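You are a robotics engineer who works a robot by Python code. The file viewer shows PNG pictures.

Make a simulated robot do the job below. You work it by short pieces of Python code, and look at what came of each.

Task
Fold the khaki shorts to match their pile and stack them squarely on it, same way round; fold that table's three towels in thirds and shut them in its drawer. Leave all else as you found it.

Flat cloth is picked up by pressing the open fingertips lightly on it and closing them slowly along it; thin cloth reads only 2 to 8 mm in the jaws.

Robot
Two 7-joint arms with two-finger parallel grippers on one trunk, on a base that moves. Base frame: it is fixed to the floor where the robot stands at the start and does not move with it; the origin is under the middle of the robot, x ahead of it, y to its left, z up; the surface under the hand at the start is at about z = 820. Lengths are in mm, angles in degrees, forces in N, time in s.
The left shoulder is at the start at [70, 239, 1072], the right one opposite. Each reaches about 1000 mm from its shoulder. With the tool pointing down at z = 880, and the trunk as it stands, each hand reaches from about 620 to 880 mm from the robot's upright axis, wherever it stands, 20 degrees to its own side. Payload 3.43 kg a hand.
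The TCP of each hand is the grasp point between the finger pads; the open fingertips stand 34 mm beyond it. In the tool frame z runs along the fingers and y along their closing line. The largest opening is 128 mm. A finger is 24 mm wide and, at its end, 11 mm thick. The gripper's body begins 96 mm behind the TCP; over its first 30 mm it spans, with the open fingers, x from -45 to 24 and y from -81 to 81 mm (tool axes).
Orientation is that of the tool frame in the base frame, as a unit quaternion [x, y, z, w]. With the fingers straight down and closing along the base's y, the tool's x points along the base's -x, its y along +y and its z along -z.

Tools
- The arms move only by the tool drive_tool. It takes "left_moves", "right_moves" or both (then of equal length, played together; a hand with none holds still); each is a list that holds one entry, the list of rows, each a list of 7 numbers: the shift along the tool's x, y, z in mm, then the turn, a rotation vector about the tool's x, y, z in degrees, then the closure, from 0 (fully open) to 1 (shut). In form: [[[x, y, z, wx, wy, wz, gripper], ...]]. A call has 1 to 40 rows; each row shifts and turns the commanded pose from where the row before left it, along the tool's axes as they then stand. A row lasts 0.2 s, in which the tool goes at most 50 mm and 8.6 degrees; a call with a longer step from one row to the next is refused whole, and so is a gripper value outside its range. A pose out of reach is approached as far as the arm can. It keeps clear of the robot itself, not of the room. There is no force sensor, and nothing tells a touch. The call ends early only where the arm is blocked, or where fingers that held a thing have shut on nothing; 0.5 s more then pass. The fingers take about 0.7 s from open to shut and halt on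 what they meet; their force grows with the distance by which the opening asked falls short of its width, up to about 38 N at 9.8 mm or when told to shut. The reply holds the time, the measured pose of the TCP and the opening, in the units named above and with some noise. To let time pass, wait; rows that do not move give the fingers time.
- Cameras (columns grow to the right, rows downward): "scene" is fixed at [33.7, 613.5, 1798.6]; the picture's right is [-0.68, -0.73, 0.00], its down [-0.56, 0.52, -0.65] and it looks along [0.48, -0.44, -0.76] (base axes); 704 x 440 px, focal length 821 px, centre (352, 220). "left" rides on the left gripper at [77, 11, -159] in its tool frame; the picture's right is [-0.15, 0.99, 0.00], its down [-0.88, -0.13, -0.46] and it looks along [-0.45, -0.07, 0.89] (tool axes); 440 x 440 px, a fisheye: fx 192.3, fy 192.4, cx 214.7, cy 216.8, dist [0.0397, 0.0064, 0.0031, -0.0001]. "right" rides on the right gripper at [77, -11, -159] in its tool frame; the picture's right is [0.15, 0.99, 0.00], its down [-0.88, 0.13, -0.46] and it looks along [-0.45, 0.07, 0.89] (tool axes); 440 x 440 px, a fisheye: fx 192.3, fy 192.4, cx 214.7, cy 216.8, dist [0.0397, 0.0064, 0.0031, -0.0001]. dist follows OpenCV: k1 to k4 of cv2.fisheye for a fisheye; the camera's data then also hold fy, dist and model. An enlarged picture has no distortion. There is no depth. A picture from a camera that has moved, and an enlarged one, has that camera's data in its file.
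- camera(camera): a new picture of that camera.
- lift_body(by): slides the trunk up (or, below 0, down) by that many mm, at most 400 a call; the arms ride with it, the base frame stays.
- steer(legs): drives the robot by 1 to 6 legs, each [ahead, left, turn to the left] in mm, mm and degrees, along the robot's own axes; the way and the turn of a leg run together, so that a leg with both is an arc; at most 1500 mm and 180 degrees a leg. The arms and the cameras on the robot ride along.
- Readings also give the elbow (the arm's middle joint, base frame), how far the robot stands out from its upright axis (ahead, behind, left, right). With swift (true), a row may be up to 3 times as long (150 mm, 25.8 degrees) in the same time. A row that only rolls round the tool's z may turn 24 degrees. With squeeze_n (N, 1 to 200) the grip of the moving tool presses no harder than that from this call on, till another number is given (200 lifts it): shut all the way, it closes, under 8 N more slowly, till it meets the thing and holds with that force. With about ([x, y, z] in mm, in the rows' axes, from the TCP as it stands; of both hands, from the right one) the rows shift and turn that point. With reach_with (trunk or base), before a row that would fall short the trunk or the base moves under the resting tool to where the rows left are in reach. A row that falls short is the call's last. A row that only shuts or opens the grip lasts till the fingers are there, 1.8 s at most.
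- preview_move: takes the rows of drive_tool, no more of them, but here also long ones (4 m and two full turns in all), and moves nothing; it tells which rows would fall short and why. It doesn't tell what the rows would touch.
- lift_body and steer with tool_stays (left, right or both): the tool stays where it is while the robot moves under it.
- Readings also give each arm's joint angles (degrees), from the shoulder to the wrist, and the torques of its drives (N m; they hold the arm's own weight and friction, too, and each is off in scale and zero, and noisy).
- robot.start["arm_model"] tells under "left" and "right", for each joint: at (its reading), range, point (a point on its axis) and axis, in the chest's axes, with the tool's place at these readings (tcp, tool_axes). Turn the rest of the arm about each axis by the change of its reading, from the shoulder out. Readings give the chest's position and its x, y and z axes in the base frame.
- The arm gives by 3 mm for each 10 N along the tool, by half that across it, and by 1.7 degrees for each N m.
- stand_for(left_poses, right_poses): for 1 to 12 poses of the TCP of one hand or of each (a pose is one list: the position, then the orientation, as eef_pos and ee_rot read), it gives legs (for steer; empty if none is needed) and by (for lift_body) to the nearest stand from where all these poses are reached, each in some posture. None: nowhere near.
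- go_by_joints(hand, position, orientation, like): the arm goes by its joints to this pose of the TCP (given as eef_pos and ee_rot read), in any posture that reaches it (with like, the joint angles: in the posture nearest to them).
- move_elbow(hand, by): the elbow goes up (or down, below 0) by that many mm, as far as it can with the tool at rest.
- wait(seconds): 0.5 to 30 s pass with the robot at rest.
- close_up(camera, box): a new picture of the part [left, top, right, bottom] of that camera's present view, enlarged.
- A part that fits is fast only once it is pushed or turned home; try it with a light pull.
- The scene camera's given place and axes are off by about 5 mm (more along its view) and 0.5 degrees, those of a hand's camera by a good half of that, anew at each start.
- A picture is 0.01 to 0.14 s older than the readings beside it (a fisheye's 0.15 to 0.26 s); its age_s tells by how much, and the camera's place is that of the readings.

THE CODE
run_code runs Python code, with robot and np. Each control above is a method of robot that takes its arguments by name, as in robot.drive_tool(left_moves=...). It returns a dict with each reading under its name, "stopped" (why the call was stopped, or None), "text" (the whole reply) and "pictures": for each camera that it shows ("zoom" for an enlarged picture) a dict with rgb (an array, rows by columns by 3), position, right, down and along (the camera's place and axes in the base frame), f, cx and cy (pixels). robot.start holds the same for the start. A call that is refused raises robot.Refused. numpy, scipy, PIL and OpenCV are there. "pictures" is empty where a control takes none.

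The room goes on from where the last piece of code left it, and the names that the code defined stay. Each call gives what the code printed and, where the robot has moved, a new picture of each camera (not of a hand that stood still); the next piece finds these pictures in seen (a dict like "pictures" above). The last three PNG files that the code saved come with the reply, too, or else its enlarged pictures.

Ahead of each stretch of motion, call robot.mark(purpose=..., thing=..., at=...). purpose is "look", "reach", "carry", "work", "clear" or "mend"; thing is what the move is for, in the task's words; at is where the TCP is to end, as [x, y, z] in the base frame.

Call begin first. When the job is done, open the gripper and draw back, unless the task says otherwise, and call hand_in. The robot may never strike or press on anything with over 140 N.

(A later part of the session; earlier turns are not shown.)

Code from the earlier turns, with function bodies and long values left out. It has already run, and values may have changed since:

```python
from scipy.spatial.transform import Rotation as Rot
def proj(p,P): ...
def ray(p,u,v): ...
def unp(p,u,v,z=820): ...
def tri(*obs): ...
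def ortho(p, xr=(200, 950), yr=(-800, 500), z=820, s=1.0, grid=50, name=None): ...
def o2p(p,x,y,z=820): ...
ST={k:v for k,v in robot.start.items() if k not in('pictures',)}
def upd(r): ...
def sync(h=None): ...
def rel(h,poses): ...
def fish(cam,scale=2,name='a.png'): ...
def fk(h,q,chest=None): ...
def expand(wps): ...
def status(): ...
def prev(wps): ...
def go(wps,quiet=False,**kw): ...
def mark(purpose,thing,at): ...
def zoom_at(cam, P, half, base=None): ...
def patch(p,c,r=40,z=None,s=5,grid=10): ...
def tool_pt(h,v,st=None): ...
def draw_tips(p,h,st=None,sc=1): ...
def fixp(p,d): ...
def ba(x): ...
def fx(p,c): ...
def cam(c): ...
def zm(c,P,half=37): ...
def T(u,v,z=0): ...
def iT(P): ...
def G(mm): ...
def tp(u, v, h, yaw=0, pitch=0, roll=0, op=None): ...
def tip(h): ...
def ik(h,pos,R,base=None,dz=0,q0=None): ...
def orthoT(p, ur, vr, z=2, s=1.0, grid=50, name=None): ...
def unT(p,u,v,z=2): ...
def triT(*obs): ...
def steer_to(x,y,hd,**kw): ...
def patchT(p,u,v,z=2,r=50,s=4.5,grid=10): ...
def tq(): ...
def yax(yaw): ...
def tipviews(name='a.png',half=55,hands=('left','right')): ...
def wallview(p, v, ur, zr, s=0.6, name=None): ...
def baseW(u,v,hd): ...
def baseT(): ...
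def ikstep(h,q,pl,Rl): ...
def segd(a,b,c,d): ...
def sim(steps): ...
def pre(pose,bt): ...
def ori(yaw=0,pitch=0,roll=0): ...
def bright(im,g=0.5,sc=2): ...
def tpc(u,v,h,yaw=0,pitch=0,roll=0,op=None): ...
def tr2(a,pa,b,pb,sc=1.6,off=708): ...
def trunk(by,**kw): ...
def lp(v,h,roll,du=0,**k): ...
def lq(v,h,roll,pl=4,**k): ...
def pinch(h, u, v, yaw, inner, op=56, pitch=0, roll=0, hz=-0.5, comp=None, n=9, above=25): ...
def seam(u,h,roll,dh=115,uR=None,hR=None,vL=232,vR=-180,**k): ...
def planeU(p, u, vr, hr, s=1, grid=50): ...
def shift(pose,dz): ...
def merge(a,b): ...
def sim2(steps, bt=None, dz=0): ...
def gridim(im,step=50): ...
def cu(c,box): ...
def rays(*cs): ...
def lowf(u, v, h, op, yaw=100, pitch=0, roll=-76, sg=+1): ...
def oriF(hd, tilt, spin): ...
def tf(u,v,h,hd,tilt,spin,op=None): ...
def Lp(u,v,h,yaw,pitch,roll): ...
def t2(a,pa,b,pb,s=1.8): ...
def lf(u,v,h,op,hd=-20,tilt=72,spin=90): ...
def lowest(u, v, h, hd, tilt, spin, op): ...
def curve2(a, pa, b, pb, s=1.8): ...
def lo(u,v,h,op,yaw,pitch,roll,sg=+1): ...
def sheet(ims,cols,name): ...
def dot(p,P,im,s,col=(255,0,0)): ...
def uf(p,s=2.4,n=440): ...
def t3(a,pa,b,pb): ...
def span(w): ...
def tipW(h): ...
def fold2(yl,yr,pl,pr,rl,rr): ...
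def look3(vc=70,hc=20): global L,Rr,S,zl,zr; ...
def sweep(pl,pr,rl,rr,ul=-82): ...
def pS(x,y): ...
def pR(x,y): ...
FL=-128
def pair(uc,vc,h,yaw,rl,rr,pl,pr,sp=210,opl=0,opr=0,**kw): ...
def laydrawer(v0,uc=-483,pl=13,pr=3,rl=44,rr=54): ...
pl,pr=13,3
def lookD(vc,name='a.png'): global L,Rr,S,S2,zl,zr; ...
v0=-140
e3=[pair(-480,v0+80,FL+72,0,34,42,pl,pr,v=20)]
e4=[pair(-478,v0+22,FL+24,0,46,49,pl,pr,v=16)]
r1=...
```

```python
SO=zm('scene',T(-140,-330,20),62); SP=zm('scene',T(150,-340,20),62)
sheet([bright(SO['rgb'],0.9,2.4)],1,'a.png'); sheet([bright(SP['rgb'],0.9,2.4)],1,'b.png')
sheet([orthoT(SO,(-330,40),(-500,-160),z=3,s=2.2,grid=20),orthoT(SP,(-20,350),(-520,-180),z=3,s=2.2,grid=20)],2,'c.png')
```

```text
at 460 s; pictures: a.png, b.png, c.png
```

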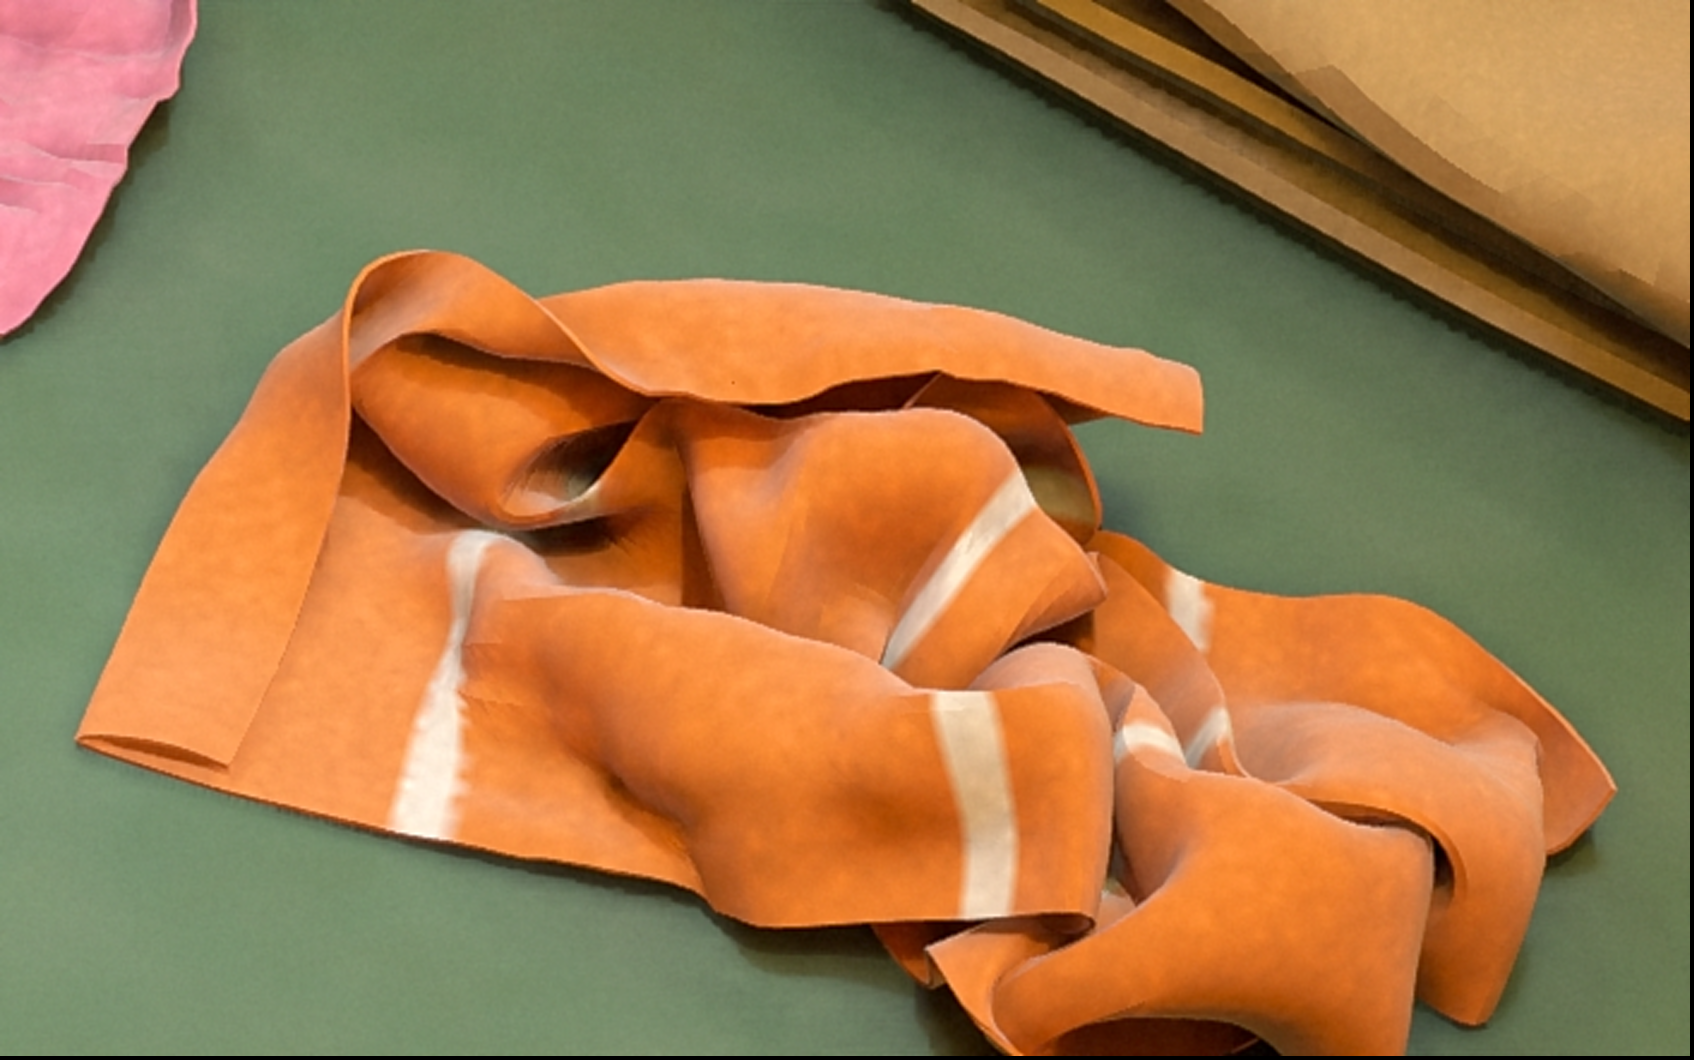

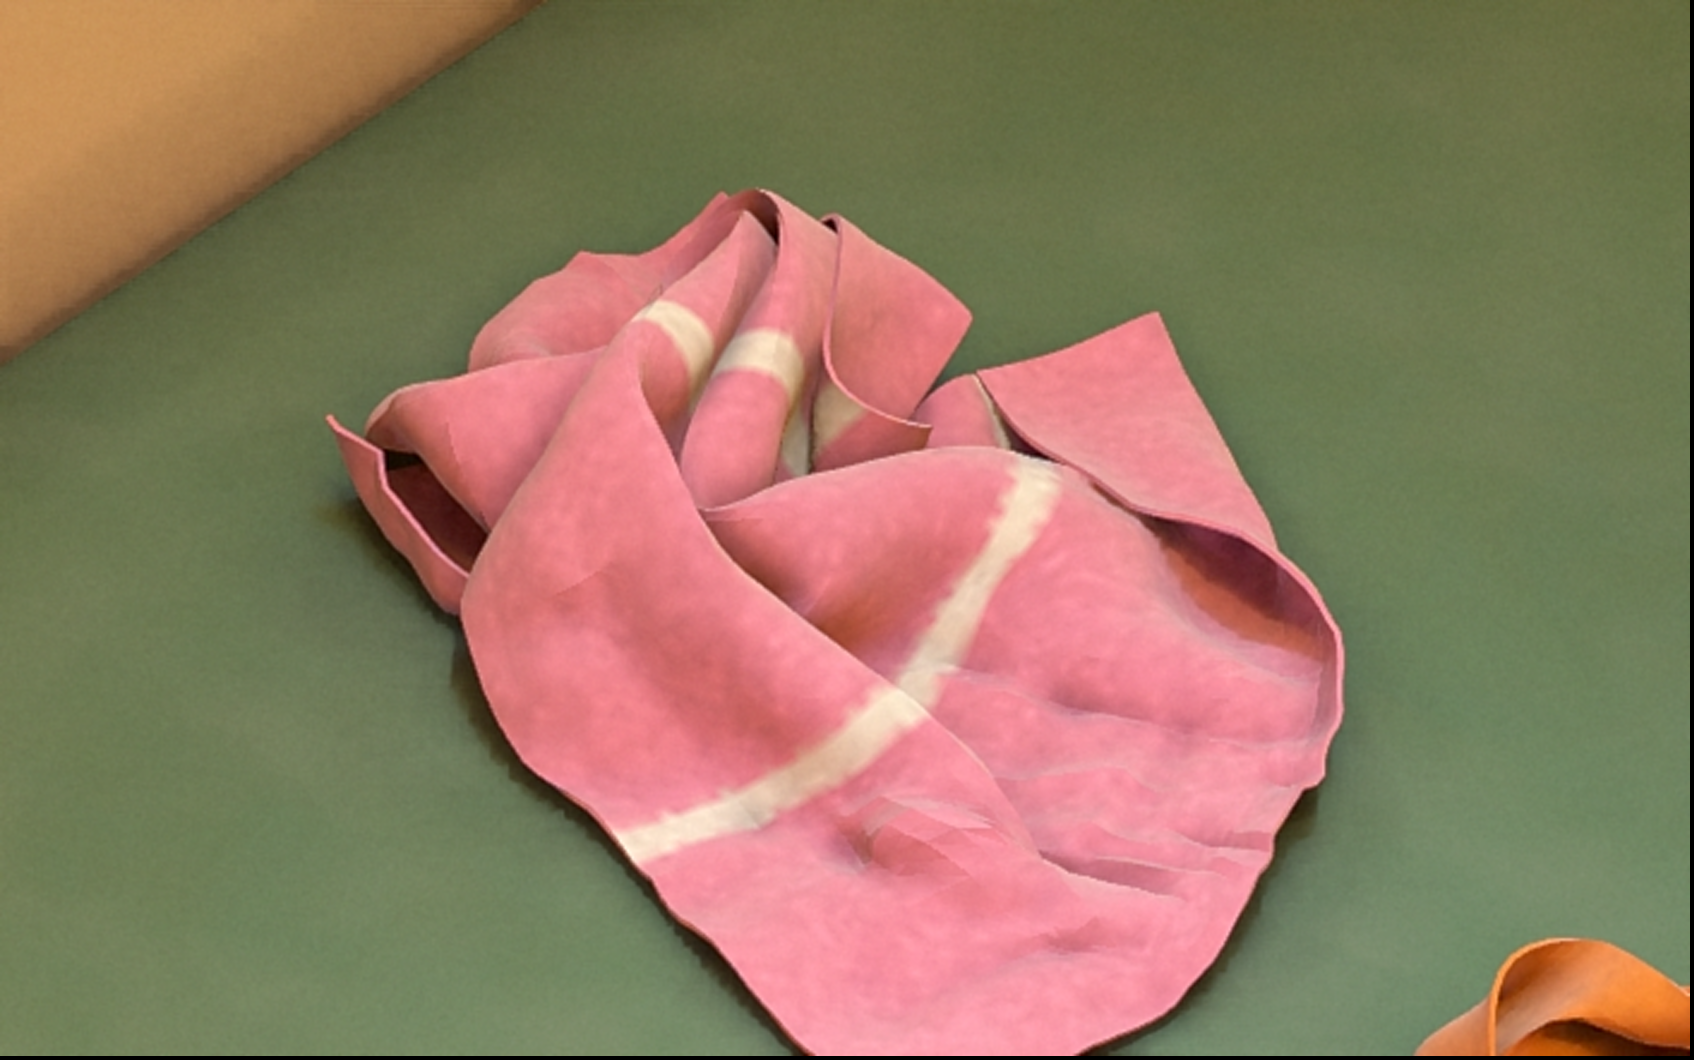

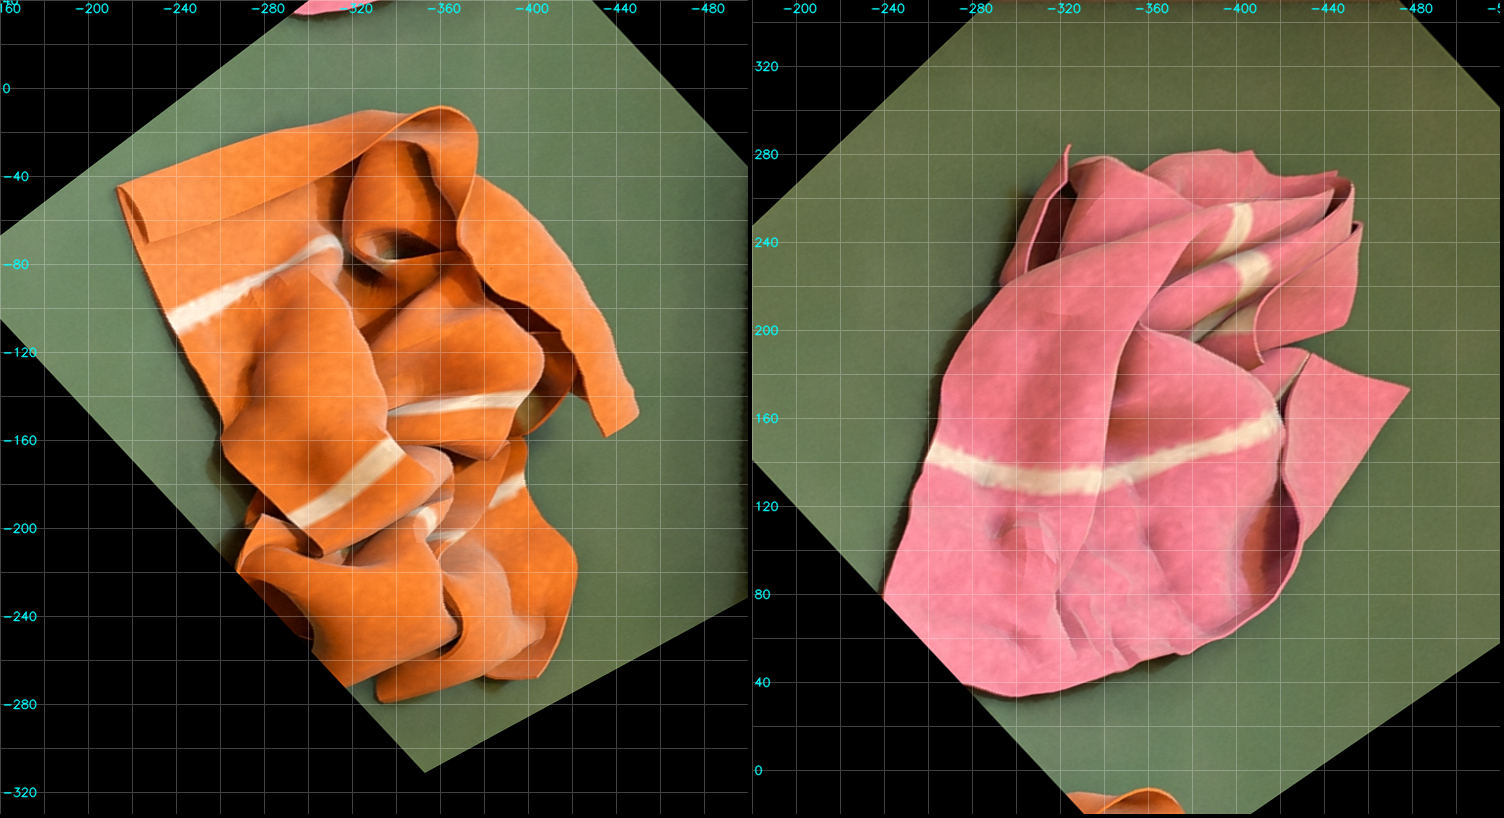

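```python
def lay2(v0,uc=-483,pl=14,pr=3,rl=0,rr=0):
    return [pair(uc-10,v0-55,318,10,-8,-8,pl,pr+2),pair(uc-10,v0-55,FL+300,10,-8,-8,pl,pr+2,v=35),pair(uc,v0+90,FL+242,0,-8,-8,pl,pr),pair(uc,v0+168,FL+140,0,-5,-5,pl,pr),pair(uc,v0+22,FL+18,0,rl,rr,pl,pr)]
up=[pair(-450,-170,250,0,0,0,14,4)]
for bt in [(-980,-200,-10),(-960,-200,-22)]:
  for v0 in(-300,-460):
    print(bt,v0); sim([('arms',up),('base',bt),('arms',lay2(v0))])
```

```text
(-980, -200, -10) -300
  gap 20 vmin -627 | l e0 q[89, 12, -78, 92, 76, -99, 75] el[-501, 151, 446] | r e0 q[115, 19, -104, 125, 102, -73, 102] el[-546, -494, 613]
base (-980, -200, -10) {'left': array([-342.3, -340.2,  252.9]), 'right': array([-549.1, -303.7,  250.8])}
  gap 18 vmin -734 | l e0 q[92, 13, -72, 101, 80, -104, 104] el[-440, 10, 473] | r e0 q[123, 27, -99, 134, 110, -82, 82] el[-649, -670, 658]
  gap 23 vmin -732 | l e0 q[80, 15, -80, 104, 67, -96, 105] el[-444, 24, 383] | r e0 q[109, 22, -112, 138, 87, -76, 93] el[-592, -652, 566]
  gap 17 vmin -671 | l e0 q[75, 34, -82, 115, 65, -87, 89] el[-475, 164, 354] | r e0 q[100, -2, -110, 119, 89, -76, 110] el[-528, -476, 510]
  gap 17 vmin -516 | l e0 q[66, 42, -87, 114, 56, -79, 83] el[-514, 222, 313] | r e0 q[89, -12, -116, 106, 80, -71, 111] el[-526, -405, 425]
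  gap 17 vmin -613 | l e0 q[60, 17, -93, 89, 47, -78, 87] el[-496, 48, 235] | r e0 q[80, 7, -130, 113, 58, -58, 110] el[-544, -548, 355]
(-980, -200, -10) -460
  gap 20 vmin -627 | l e0 q[89, 12, -78, 92, 76, -99, 75] el[-501, 151, 446] | r e0 q[115, 19, -104, 125, 102, -73, 102] el[-546, -494, 613]
base (-980, -200, -10) {'left': array([-342.3, -340.2,  252.9]), 'right': array([-549.1, -303.7,  250.8])}
  gap 18 vmin -871 | l e0 q[94, -8, -74, 74, 75, -100, 99] el[-475, -144, 489] | r e0 q[125, 52, -105, 136, 106, -89, 60] el[-769, -806, 604]
  gap 23 vmin -875 | l e0 q[83, -7, -82, 78, 66, -92, 101] el[-471, -134, 400] | r e0 q[109, 51, -115, 141, 82, -80, 68] el[-730, -810, 527]
  gap 17 vmin -840 | l e0 q[78, 12, -85, 98, 64, -86, 93] el[-448, 6, 361] | r e0 q[98, 22, -111, 133, 81, -80, 101] el[-575, -651, 491]
  gap 17 vmin -691 | l e0 q[71, 20, -91, 101, 57, -81, 92] el[-464, 69, 310] | r e0 q[86, 11, -115, 123, 70, -76, 106] el[-544, -579, 402]
  gap 16 vmin -783 | l e0 q[63, -6, -96, 63, 53, -74, 85] el[-513, -119, 252] | r e0 q[78, 32, -127, 119, 52, -59, 92] el[-630, -718, 347]
(-960, -200, -22) -300
  gap 20 vmin -627 | l e0 q[89, 12, -78, 92, 76, -99, 75] el[-501, 151, 446] | r e0 q[115, 19, -104, 125, 102, -73, 102] el[-546, -494, 613]
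base (-960, -200, -22) {'left': array([-364.9, -469.4,  252.9]), 'right': array([-559.6, -390.7,  250.8])}
  gap 13 vmin -753 | l e0 q[91, 27, -70, 114, 83, -108, 115] el[-376, -2, 468] | r e0 q[121, 16, -96, 128, 109, -81, 77] el[-681, -665, 662]
  gap 23 vmin -728 | l e0 q[79, 29, -78, 117, 68, -99, 115] el[-382, 14, 378] | r e0 q[108, 11, -109, 133, 88, -74, 88] el[-626, -652, 571]
  gap 17 vmin -673 | l e0 q[72, 49, -80, 128, 64, -88, 98] el[-422, 166, 358] | r e0 q[101, -14, -108, 114, 90, -75, 104] el[-561, -481, 513]
  gap 17 vmin -521 | l e0 q[61, 58, -85, 126, 52, -79, 92] el[-465, 227, 327] | r e0 q[84, -21, -113, 102, 79, -77, 104] el[-559, -424, 396]
  gap 17 vmin -633 | l e0 q[56, 31, -90, 102, 44, -81, 97] el[-436, 53, 235] | r e0 q[77, -2, -126, 108, 61, -62, 100] el[-587, -568, 333]
(-960, -200, -22) -460
  gap 20 vmin -627 | l e0 q[89, 12, -78, 92, 76, -99, 75] el[-501, 151, 446] | r e0 q[115, 19, -104, 125, 102, -73, 102] el[-546, -494, 613]
base (-960, -200, -22) {'left': array([-364.9, -469.4,  252.9]), 'right': array([-559.6, -390.7,  250.8])}
  gap 13 vmin -857 | l e0 q[93, 6, -73, 90, 77, -105, 110] el[-402, -152, 480] | r e0 q[121, 39, -102, 131, 105, -85, 56] el[-793, -792, 623]
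  gap 23 vmin -864 | l e0 q[82, 8, -81, 93, 66, -96, 113] el[-400, -140, 391] | r e0 q[107, 37, -112, 135, 83, -78, 65] el[-750, -799, 538]
  gap 17 vmin -832 | l e0 q[76, 27, -83, 111, 63, -90, 103] el[-385, 1, 356] | r e0 q[98, 10, -109, 127, 83, -79, 95] el[-608, -652, 493]
  gap 17 vmin -693 | l e0 q[68, 35, -89, 114, 54, -84, 101] el[-405, 68, 308] | r e0 q[86, 0, -115, 118, 72, -76, 101] el[-578, -583, 403]
  gap 17 vmin -779 | l e0 q[62, 10, -94, 80, 50, -78, 97] el[-441, -109, 243] | r e0 q[78, 20, -127, 114, 57, -59, 86] el[-660, -715, 346]
at 460 s; pictures: none, as the robot has not moved
```

```python
def lay2(v0,uc=-483,pl=14,pr=3,r0=-30,r1=-12,r2=-20):
    return [pair(uc-10,v0-50,318,4,r0,r0,pl,pr+2),pair(uc-10,v0-50,FL+300,4,r0,r0,pl,pr+2,v=35),pair(uc,v0+90,FL+242,0,(r0+r1)/2,(r0+r1)/2,pl,pr),pair(uc,v0+168,FL+140,0,r1,r1,pl,pr),pair(uc,v0+22,FL+18,0,r2,r2,pl,pr)]
for bt in [(-1000,-170,-8),(-1030,-200,-8)]:
  for v0 in(-455,):
    print(bt,v0); sim([('arms',up),('base',bt),('arms',lay2(v0))])
```

```text
(-1000, -170, -8) -455
  gap 20 vmin -627 | l e0 q[89, 12, -78, 92, 76, -99, 75] el[-501, 151, 446] | r e0 q[115, 19, -104, 125, 102, -73, 102] el[-546, -494, 613]
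base (-1000, -170, -8) {'left': array([-357.8, -287.9,  252.9]), 'right': array([-565.8, -258.7,  250.8])}
  gap 20 vmin -756 | l e0 q[86, -2, -69, 83, 68, -82, 96] el[-481, -52, 433] | r e0 q[128, 37, -114, 137, 101, -98, 78] el[-707, -691, 659]
  gap 26 vmin -754 | l e0 q[75, 0, -76, 85, 58, -73, 96] el[-490, -38, 342] | r e0 q[111, 33, -124, 139, 80, -92, 90] el[-641, -678, 565]
  gap 19 vmin -715 | l e0 q[73, 13, -80, 96, 61, -76, 89] el[-484, 64, 327] | r e0 q[101, 17, -117, 128, 85, -86, 102] el[-567, -572, 512]
  gap 18 vmin -622 | l e0 q[68, 18, -86, 96, 56, -75, 87] el[-499, 102, 291] | r e0 q[89, 11, -119, 121, 73, -78, 105] el[-549, -531, 422]
  gap 18 vmin -666 | l e0 q[58, 0, -88, 66, 49, -57, 81] el[-542, -29, 219] | r e0 q[81, 20, -133, 114, 58, -74, 99] el[-584, -602, 358]
(-1030, -200, -8) -455
  gap 20 vmin -627 | l e0 q[89, 12, -78, 92, 76, -99, 75] el[-501, 151, 446] | r e0 q[115, 19, -104, 125, 102, -73, 102] el[-546, -494, 613]
base (-1030, -200, -8) {'left': array([-387.8, -317.9,  252.9]), 'right': array([-595.8, -288.7,  250.8])}
  gap 20 vmin -753 | l e0 q[86, 1, -68, 83, 69, -81, 92] el[-505, -55, 431] | r e0 q[127, 31, -114, 131, 101, -97, 77] el[-710, -689, 664]
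  gap 26 vmin -751 | l e0 q[74, 3, -75, 84, 60, -72, 92] el[-516, -41, 341] | r e0 q[111, 28, -123, 133, 83, -91, 89] el[-649, -674, 571]
  gap 19 vmin -713 | l e0 q[72, 17, -78, 94, 63, -75, 84] el[-516, 59, 327] | r e0 q[101, 12, -116, 121, 88, -85, 98] el[-587, -571, 516]
  gap 18 vmin -622 | l e0 q[67, 21, -84, 94, 57, -74, 81] el[-532, 95, 292] | r e0 q[90, 7, -118, 114, 77, -77, 102] el[-572, -531, 429]
  gap 18 vmin -663 | l e0 q[58, 3, -86, 65, 52, -56, 76] el[-568, -38, 220] | r e0 q[81, 16, -132, 108, 63, -72, 97] el[-599, -598, 363]
at 460 s; pictures: none, as the robot has not moved
```

```python
def pr2(uc,vc,h,yaw,rl,rr,pl,pr,sp=250,opl=0,opr=0,flipL=True,**kw):
    d=np.array([np.cos(np.radians(yaw)),np.sin(np.radians(yaw))])*sp/2
    l=tp(uc+d[0],vc+d[1],h,yaw-180,-pl,-rl,opl) if flipL else tp(uc+d[0],vc+d[1],h,yaw,pl,rl,opl)
    w={'left':l,'right':tp(uc-d[0],vc-d[1],h,yaw,pr,rr,opr)}; w.update(kw); return w
a0=[{'left':tp(-330,-130,140,-30,12,12,36),'right':tp(-480,-300,140,15,10,-5,36)}]
o1=[{'left':tp(-140,-230,130,-75,0,30,36),'right':tp(-190,-390,110,39,10,-35,36)},{'right':tp(-150,-432,40,39,10,-42,36)},{'right':tp(-60,-480,110,60,10,-30,0)},{'left':tp(-55,-240,20,-85,0,45,30)}]
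o2=[pr2(-150,-330,250,70,-10,-10,0,0),pr2(-190,-150,440,10,0,0,14,6),pr2(-190,-60,420,0,0,0,14,6),pr2(-190,-265,290,0,0,0,14,6),pr2(-190,25,15,0,-20,-20,14,6)]
for bt,dz in [((-890,-170,-12),60),((-890,-150,-5),60)]:
    print(bt); sim([('arms',a0),('base',bt),('trunk',dz),('arms',o1+o2)])
```

```text
(-890, -170, -12)
  gap 21 vmin -652 | l e0 q[85, 15, -91, 93, 69, -89, 48] el[-506, 174, 414] | r e0 q[111, 32, -123, 127, 80, -65, 80] el[-566, -587, 564]
base (-890, -170, -12) {'left': array([-234.5, -296.3,  142.5]), 'right': array([-416.5, -431.4,  142.1])}
trunk 60
  gap -38 vmin -729 | l e0 q[85, 17, -105, 86, 56, -80, 15] el[-344, 51, 461] | r e0 q[99, 4, -133, 91, 60, -62, 48] el[-455, -520, 551]
  gap -25 vmin -580 | r e0 q[90, 2, -139, 78, 52, -60, 49] el[-450, -504, 482]
  gap 8 vmin -629 | r e0 q[94, 11, -134, 61, 84, -35, -10] el[-466, -564, 518]
  gap 92 vmin -629 | l e0 q[74, 11, -113, 67, 33, -61, 14] el[-362, 12, 380]
  gap 98 vmin -666 | l e0 q[96, 21, -101, 70, 92, -76, -48] el[-345, 79, 548] | r e0 q[111, 17, -126, 79, 108, -61, -28] el[-503, -602, 636]
  gap 63 vmin -651 | l e0 q[110, 22, -99, 60, 95, -91, -121] el[-368, 95, 645] | r e0 q[133, -4, -118, 83, 135, -69, 47] el[-545, -435, 786]
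  gap 34 vmin -486 | l e0 q[109, 32, -98, 68, 94, -89, -133] el[-377, 165, 629] | r e0 q[132, -18, -118, 70, 139, -70, 59] el[-538, -327, 761]
  gap 41 vmin -544 | l e0 q[98, 9, -100, 53, 90, -80, -124] el[-349, -7, 562] | r e0 q[127, 1, -133, 99, 125, -49, 59] el[-522, -480, 750]
  gap 40 vmin -505 | l e0 q[70, 44, -95, 63, 98, -46, -152] el[-410, 251, 395] | r e95 q[57, -21, -84, 63, 45, -97, 68] el[-511, -307, 302]
(-890, -150, -5)
  gap 21 vmin -652 | l e0 q[85, 15, -91, 93, 69, -89, 48] el[-506, 174, 414] | r e0 q[111, 32, -123, 127, 80, -65, 80] el[-566, -587, 564]
base (-890, -150, -5) {'left': array([-224.2, -195.7,  142.5]), 'right': array([-388.5, -352. ,  142.1])}
trunk 60
  gap -38 vmin -677 | l e0 q[84, 4, -104, 76, 57, -78, 10] el[-374, 44, 456] | r e0 q[100, 15, -136, 98, 57, -63, 53] el[-433, -522, 561]
  gap -25 vmin -582 | r e0 q[92, 13, -141, 86, 48, -61, 54] el[-425, -507, 494]
  gap 8 vmin -626 | r e0 q[99, 20, -142, 70, 80, -31, -1] el[-446, -562, 547]
  gap 92 vmin -626 | l e0 q[73, -2, -114, 54, 36, -57, 8] el[-399, -1, 370]
  gap 98 vmin -663 | l e0 q[94, 7, -98, 57, 92, -78, -54] el[-370, 60, 534] | r e0 q[116, 26, -135, 87, 109, -57, -26] el[-493, -598, 660]
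  gap 46 vmin -647 | l e0 q[108, 8, -95, 46, 94, -92, -127] el[-390, 68, 637] | r e0 q[138, 4, -127, 92, 138, -64, 47] el[-542, -428, 813]
  gap 22 vmin -462 | l e0 q[107, 18, -95, 57, 94, -89, -137] el[-391, 146, 624] | r e0 q[136, -10, -126, 81, 143, -64, 60] el[-531, -321, 794]
  gap 28 vmin -523 | l e0 q[96, -8, -97, 32, 90, -81, -134] el[-391, -49, 546] | r e0 q[133, 7, -143, 106, 127, -42, 59] el[-514, -458, 778]
  gap 14 vmin -480 | l e0 q[70, 31, -91, 54, 96, -49, -155] el[-422, 242, 378] | r e37 q[65, -22, -94, 55, 56, -94, 73] el[-478, -238, 340]
at 460 s; pictures: none, as the robot has not moved
```

```python
bt=(-890,-150,-10)
dl=tp(-215,-235,135,-30,14,14,36); dr=tp(-385,-385,135,12,14,-8,36)
a0=[{'left':pre(dl,bt),'right':pre(dr,bt)}]
print([iT(a0[0][h][0]+a0[0][h][1].apply([0,0,34])) for h in('left','right')])
o1=[{'left':tp(-120,-150,130,-55,4,22,36),'right':tp(-200,-385,125,39,10,-30,36)},{'right':tp(-150,-432,40,39,10,-42,36)}]
sim([('arms',a0),('base',bt),('arms',o1)])
```

```text
[array([-321.1, -114.1,  137.9]), array([-462.4, -291.3,  137.9])]
  gap 21 vmin -642 | l e0 q[85, 15, -92, 93, 66, -92, 57] el[-505, 171, 411] | r e0 q[111, 30, -125, 127, 73, -64, 77] el[-560, -575, 565]
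base (-890, -150, -10) {'left': array([-219. , -239.3,  137.9]), 'right': array([-389. , -389.3,  137.9])}
  gap 47 vmin -694 | l e0 q[88, 20, -97, 81, 67, -85, 18] el[-352, 113, 427] | r e0 q[107, 13, -130, 98, 69, -62, 42] el[-471, -542, 553]
  gap 56 vmin -598 | r e0 q[97, 8, -138, 86, 53, -61, 49] el[-449, -514, 475]
at 460 s; pictures: none, as the robot has not moved
```

```python
mark('reach','orange towel, corners',o1[-1]['right'][0])
go(a0,quiet=True); steer_to(*baseW(*bt)); print(baseT())
L1=zm('left',T(-110,-330,30),60); R1=zm('right',T(-150,-400,30),45)
print(prev(o1)); go(o1[:1])
L2=zm('left',T(-70,-290,20),60); R2=zm('right',T(-140,-410,30),45); SO=zm('scene',T(-140,-330,20),62)
sheet([bright(L1['rgb'],0.75,2),bright(R1['rgb'],0.75,2)],2,'a.png'); sheet([bright(L2['rgb'],0.75,2),bright(R2['rgb'],0.75,2)],2,'b.png')
```

```text
left [383.5, -211.4, 990.5] err [0. 0. 0.] 0.0 open 36.0 elbow [236.0, 96.0, 1234.0] q [85.1, 14.5, -91.8, 92.6, 65.6, -91.5, 56.8]
right [226.5, -368.4, 991.3] err [0. 0. 0.] 0.0 open 36.5 elbow [106.0, -642.0, 1387.0] q [110.2, 30.2, -124.9, 127.6, 71.7, -64.3, 77.4]
chest [-279.5, -169.6, 1271.1] base [-284.0, -171.0, -5.8] t 464.2
(np.float64(-890.0), np.float64(-148.2), -10.2)
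8 rows: every row is in reach
True
left [473.2, -119.4, 982.0] err [ 0.7  0.6 -0.3] 0.2 open 36.0 elbow [232.0, 134.0, 1249.0] q [87.4, 19.6, -96.3, 81.3, 66.3, -85.6, 18.8]
right [407.1, -346.0, 975.8] err [ 0.8  0.1 -0.3] 0.1 open 36.5 elbow [161.0, -547.0, 1356.0] q [104.2, 15.9, -125.4, 98.6, 65.9, -66.1, 40.4]
chest [-278.0, -168.9, 1271.0] base [-284.1, -170.9, -5.8] t 465.8
at 466 s; pictures: scene, right, left, a.png, b.png
```

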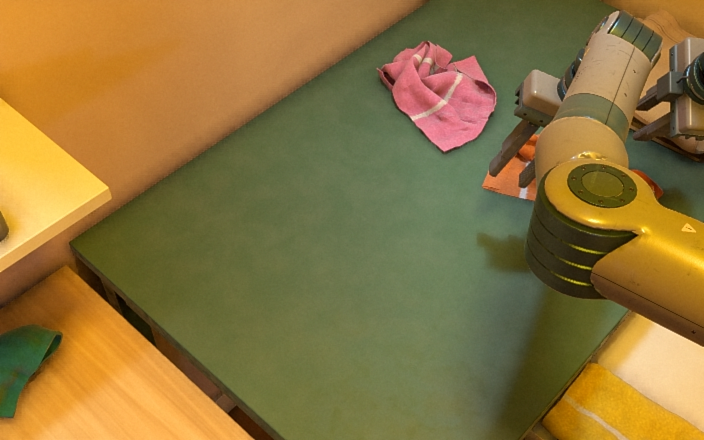

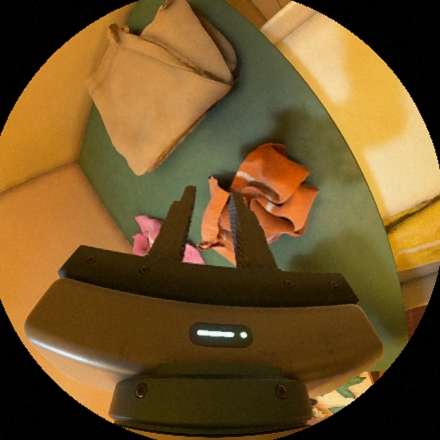

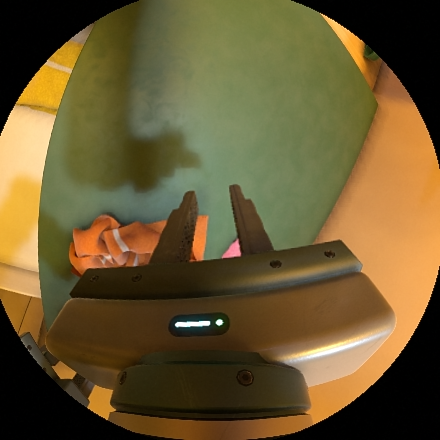

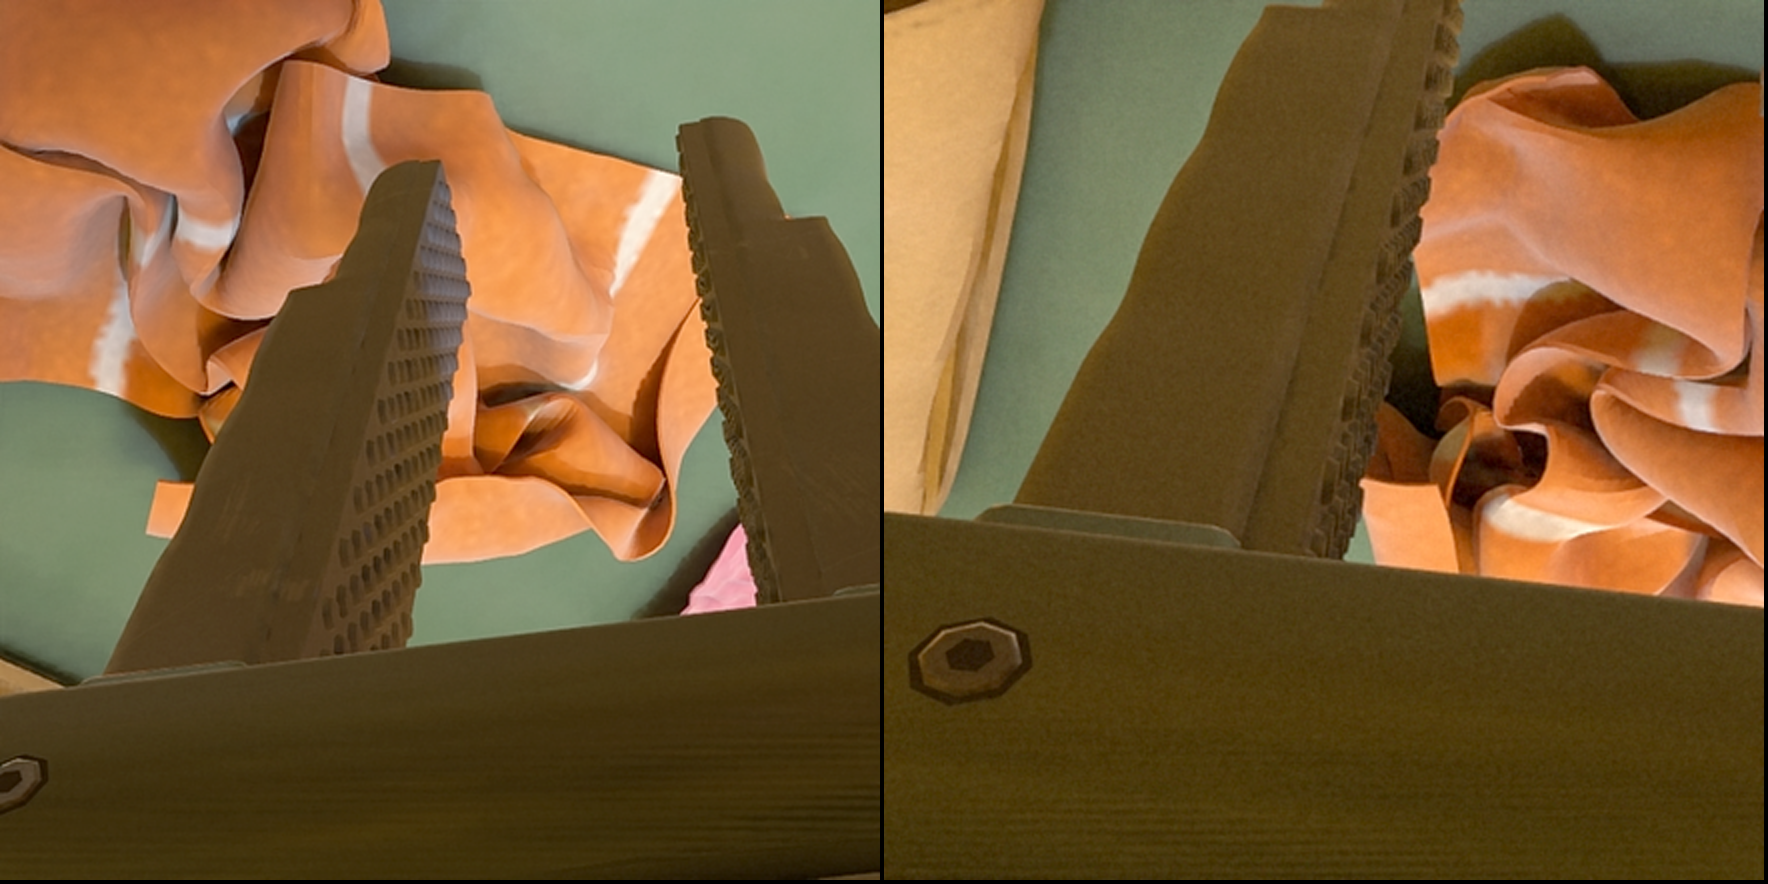

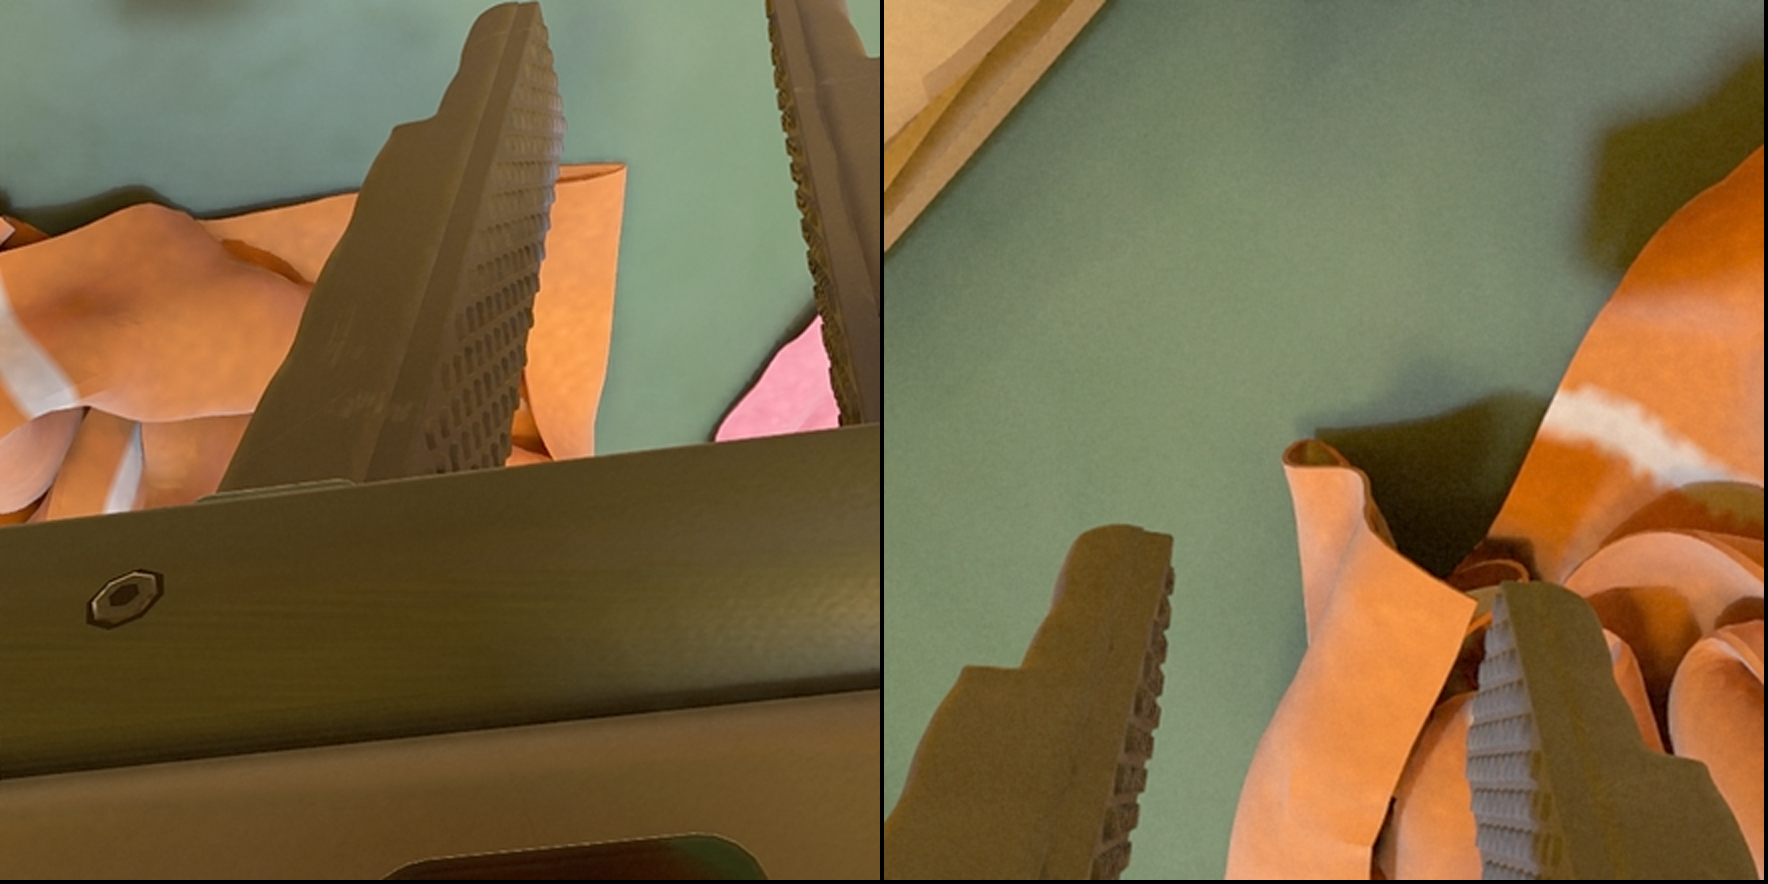

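```python
print('C2',t3(R2,(591/2,602/2),L1,(158/2,481/2)),t3(R2,(591/2,602/2),SO,(1201/2.4,432/2.4)),t3(R2,(591/2,602/2),R1,(556/2,486/2)))
print('bend',t3(R2,(500/2,542/2),L1,(148/2,532/2)),t3(R2,(500/2,542/2),SO,(1199/2.4,372/2.4)))
edgeS=[(1201,432),(1130,420),(1040,392),(940,372),(860,385),(780,402),(650,393),(600,362),(545,305),(470,258),(420,250),(365,272),(347,320),(350,400),(340,480),(315,570),(280,660),(228,766)]
for r in curve2(SO,[(x*2/2.4,y*2/2.4) for x,y in edgeS[:6]],R2,[(591,602),(570,650),(550,700),(520,770),(495,830),(485,880)],s=2): print('edge near C2',r)
edgeL=[(440,480),(500,476),(545,480),(575,500),(600,535),(625,560),(655,552),(672,520),(668,470),(657,420),(660,380),(675,340),(700,298)]
for r in curve2(SO,[(x*2/2.4,y*2/2.4) for x,y in edgeS[5:17]],L1,edgeL,s=2): print('edge',r)
print('C1',unT(SO,228/2.4,766/2.4,4),'fold corner',unT(SO,78/2.4,740/2.4,3),unT(L2,627/2,166/2,3))
```

```text
C2 ([-176.0, -376.0, 61.0], 2.6) ([-177.0, -375.0, 61.0], 2.6) ([-167.0, -374.0, 52.0], 1.4)
bend ([-167.0, -391.0, 60.0], 2.1) ([-168.0, -391.0, 60.0], 2.5)
edge near C2 ([-177.0, -375.0, 61.0], 2.6)
edge near C2 ([-166.0, -374.0, 55.0], 0.1)
edge near C2 ([-151.0, -364.0, 59.0], 0.0)
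edge near C2 ([-134.0, -354.0, 60.0], 0.0)
edge near C2 ([-122.0, -350.0, 52.0], 0.0)
edge near C2 ([-109.0, -345.0, 42.0], 0.0)
edge ([-142.0, -265.0, 121.0], 0.1)
edge ([-91.0, -326.0, 45.0], 0.0)
edge ([-100.0, -281.0, 91.0], 0.1)
edge ([-69.0, -318.0, 60.0], 0.1)
edge ([-56.0, -310.0, 70.0], 0.0)
edge ([-39.0, -322.0, 53.0], 0.0)
edge ([-20.0, -337.0, 25.0], 0.0)
edge ([-16.0, -343.0, 5.0], 0.1)
edge ([-10.0, -362.0, -35.0], 0.0)
edge ([-48.0, -292.0, 18.0], 0.1)
edge ([-53.0, -278.0, 7.0], 0.1)
edge ([-60.0, -259.0, 2.0], 0.4)
C1 [ -70.8 -226.6    4. ] fold corner [ -45.2 -213.3    3. ] [ -43.6 -215.1    3. ]
at 466 s; pictures: none, as the robot has not moved
```

```python
o2=[{'right':tpc(-198,-402,62,29,6,-42,34),'v':25},{'right':tpc(-180,-394,50,29,6,-42,34),'v':14}]
go(o2)
R3=zm('right',T(-168,-378,52),32); sheet([bright(gridim(R3['rgb']) if 0 else R3['rgb'],0.75,2)],1,'a.png')
print(t3(R2,(591/2,602/2),R1,(556/2,486/2)))
```

```text
left [473.2, -119.0, 981.7] err [ 0.7  1.  -0.6] 0.2 open 36.0 elbow [232.0, 134.0, 1250.0] q [87.1, 19.6, -96.4, 81.2, 66.0, -85.4, 18.9]
right [428.3, -345.7, 894.2] err [ 1.  -1.  -0.9] 0.4 open 33.3 elbow [185.0, -479.0, 1258.0] q [90.3, 6.5, -124.3, 83.0, 57.3, -80.7, 47.9]
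chest [-278.1, -168.7, 1274.1] base [-284.1, -170.9, -5.8] t 467.9
([-167.0, -374.0, 52.0], 1.4)
at 468 s; pictures: scene, right, a.png
```

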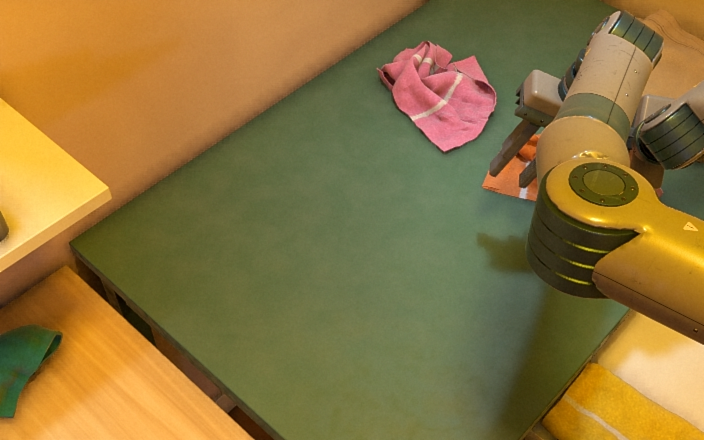

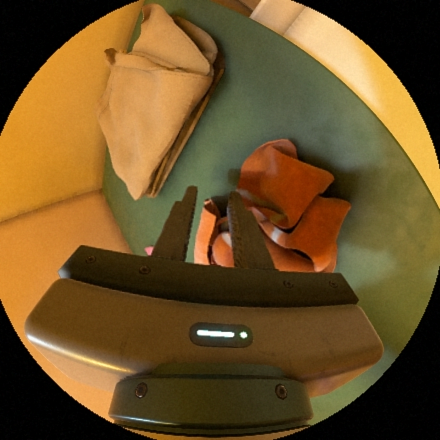

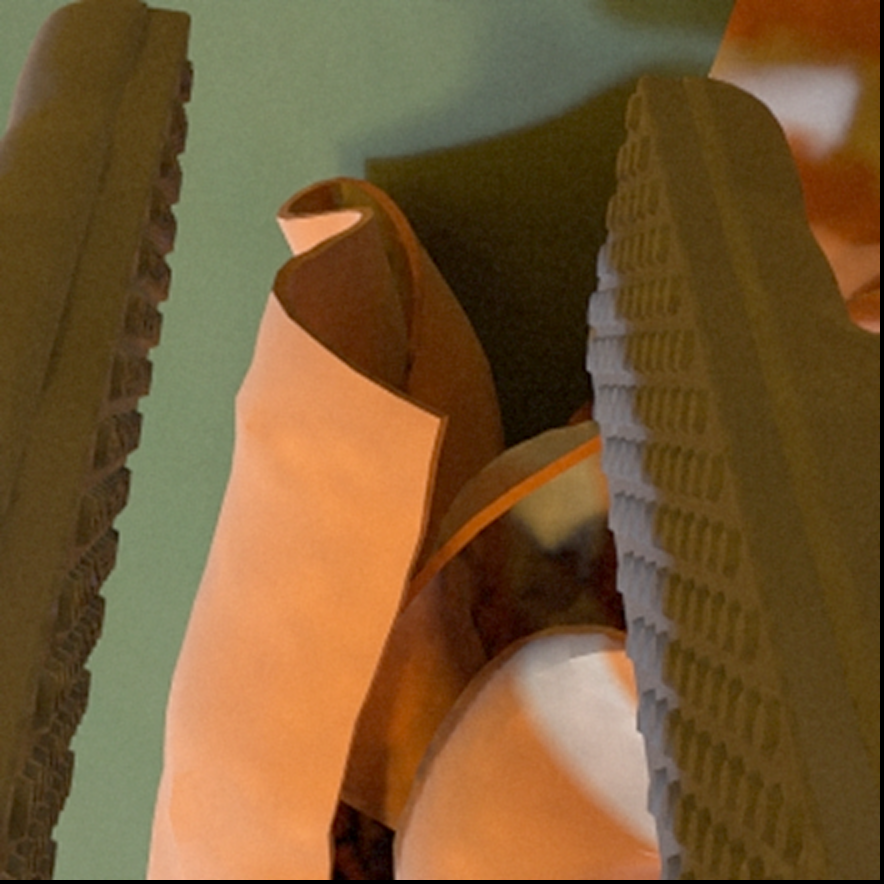

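```python
C2=t3(R2,(591/2,602/2),R3,(446/2,418/2)); print(C2, t3(R1,(556/2,486/2),R3,(446/2,418/2)), t3(L1,(158/2,481/2),R3,(446/2,418/2)))
print('bend',t3(R2,(500/2,542/2),R3,(274/2,290/2)),t3(L1,(148/2,532/2),R3,(274/2,290/2)))
print('kink',t3(R2,(484/2,472/2),R3,(372/2,212/2)),'kink2',t3(R2,(400/2,460/2),R3,(278/2,215/2)))
def inTool(h,P): 
    R=Rot.from_quat(ST[h+'_ee_rot']); return (R.inv().apply(T(*P)-np.array(ST[h+'_eef_pos']))-[0,0,34]).round(1)
print(inTool('right',C2[0]))
```

```text
([-170.0, -377.0, 53.0], 2.2) ([-188.0, -374.0, 68.0], 0.1) ([-178.0, -376.0, 58.0], 0.2)
bend ([-165.0, -393.0, 57.0], 2.8) ([-165.0, -395.0, 53.0], 0.4)
kink ([-144.0, -405.0, 21.0], 2.4) kink2 ([-120.0, -417.0, 10.0], 2.4)
[-17.8   5.7  -8.7]
at 468 s; pictures: none, as the robot has not moved
```

```python
go([{'right':tpc(-154,-380,50,29,6,-42,30),'v':15}],quiet=True)
R4=zm('right',tipW('right'),32)
go([{'right':tpc(-154,-380,50,29,6,-42,0),'n':3},{'right':(None,None,None),'n':1}])
R5=zm('right',tipW('right'),32)
sheet([bright(R4['rgb'],0.75,2),bright(R5['rgb'],0.75,2)],2,'a.png')
```

```text
left [473.1, -118.9, 981.7] err [ 0.6  1.1 -0.6] 0.2 open 36.0 elbow [232.0, 134.0, 1250.0] q [87.1, 19.6, -96.4, 81.3, 66.0, -85.4, 18.9]
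right [453.0, -329.3, 894.0] err [ 0.8 -0.5 -1.1] 0.3 open 2.0 elbow [187.0, -457.0, 1249.0] q [88.9, 3.7, -123.0, 75.9, 58.3, -79.4, 43.9]
chest [-278.0, -168.5, 1274.1] base [-284.1, -171.0, -5.8] t 479.7
at 480 s; pictures: scene, right, a.png
```

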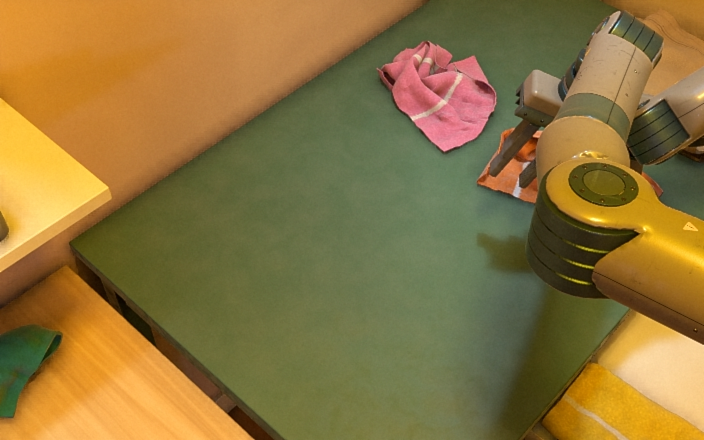

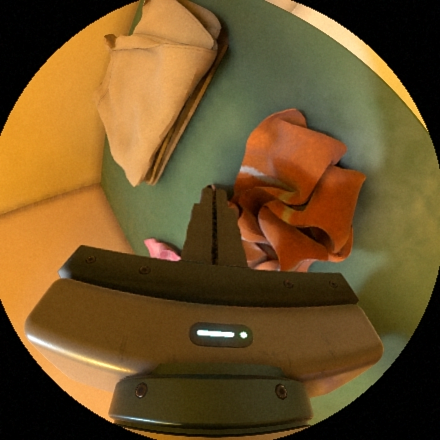

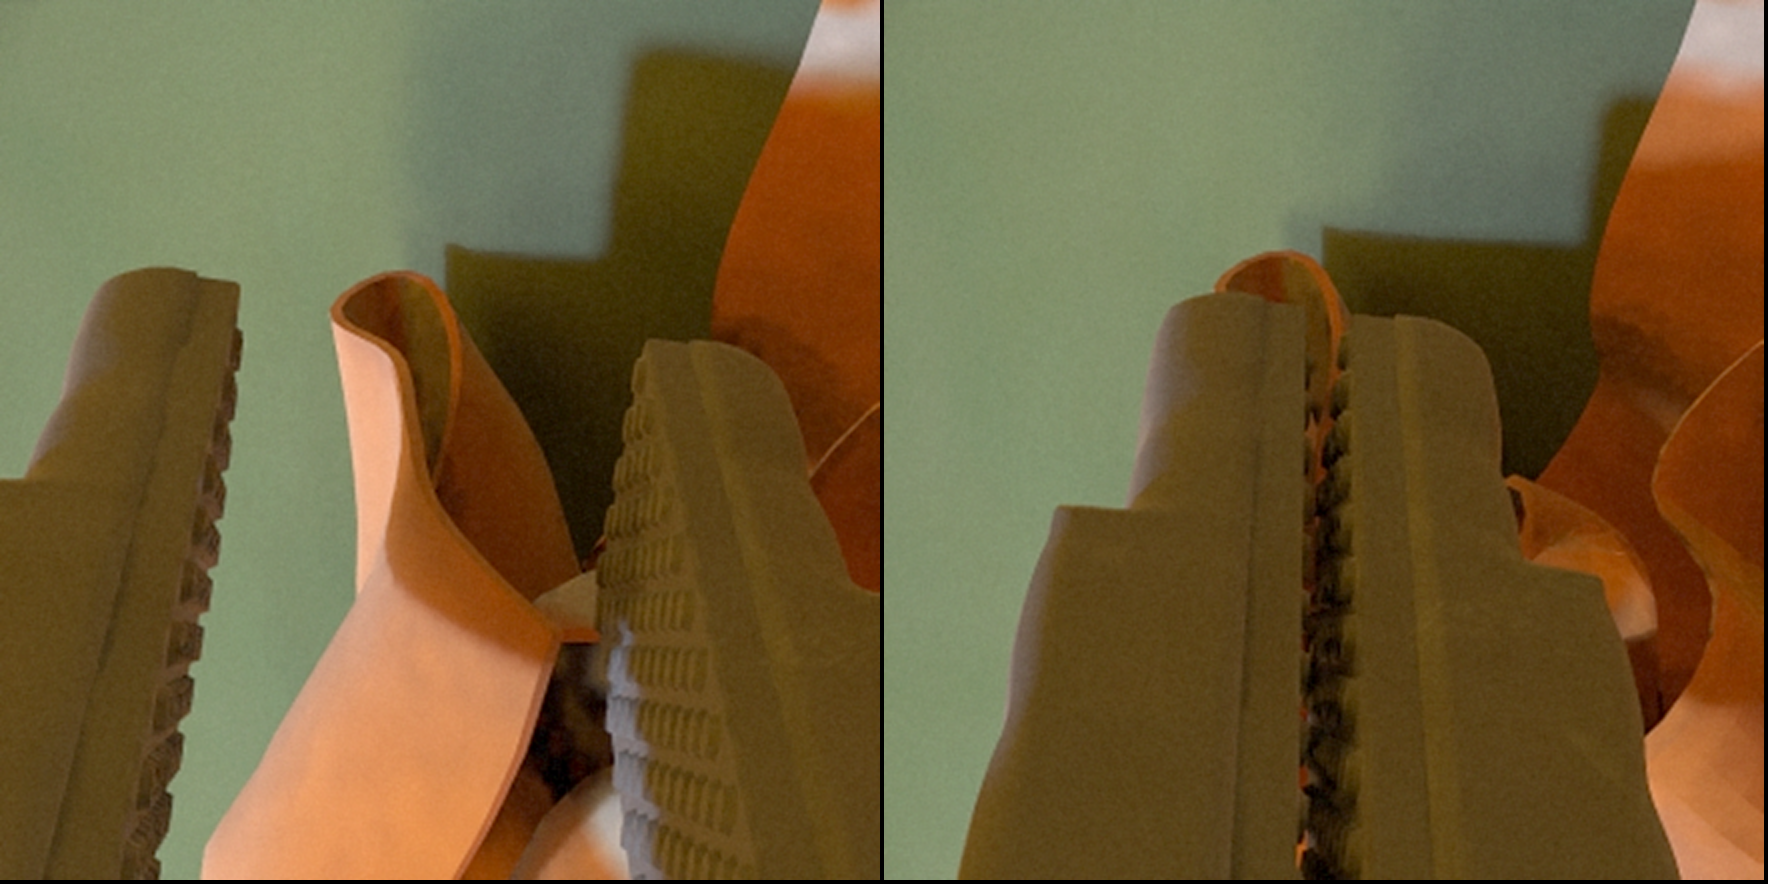

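```python
o3=[{'right':tpc(-110,-385,125,42,8,-38,0),'v':25},{'right':tpc(-15,-400,150,70,10,-38,0),'v':25}]
sim([('arms',o3)]); print(prev(o3))
```

```text
gap -21 vmin -583 | r e0 q[96, 10, -120, 80, 60, -69, 28] el[-448, -518, 481]
  gap 16 vmin -615 | r e0 q[95, 15, -118, 66, 70, -43, -16] el[-459, -550, 473]
8 rows: every row is in reach
True
at 480 s; pictures: scene
```

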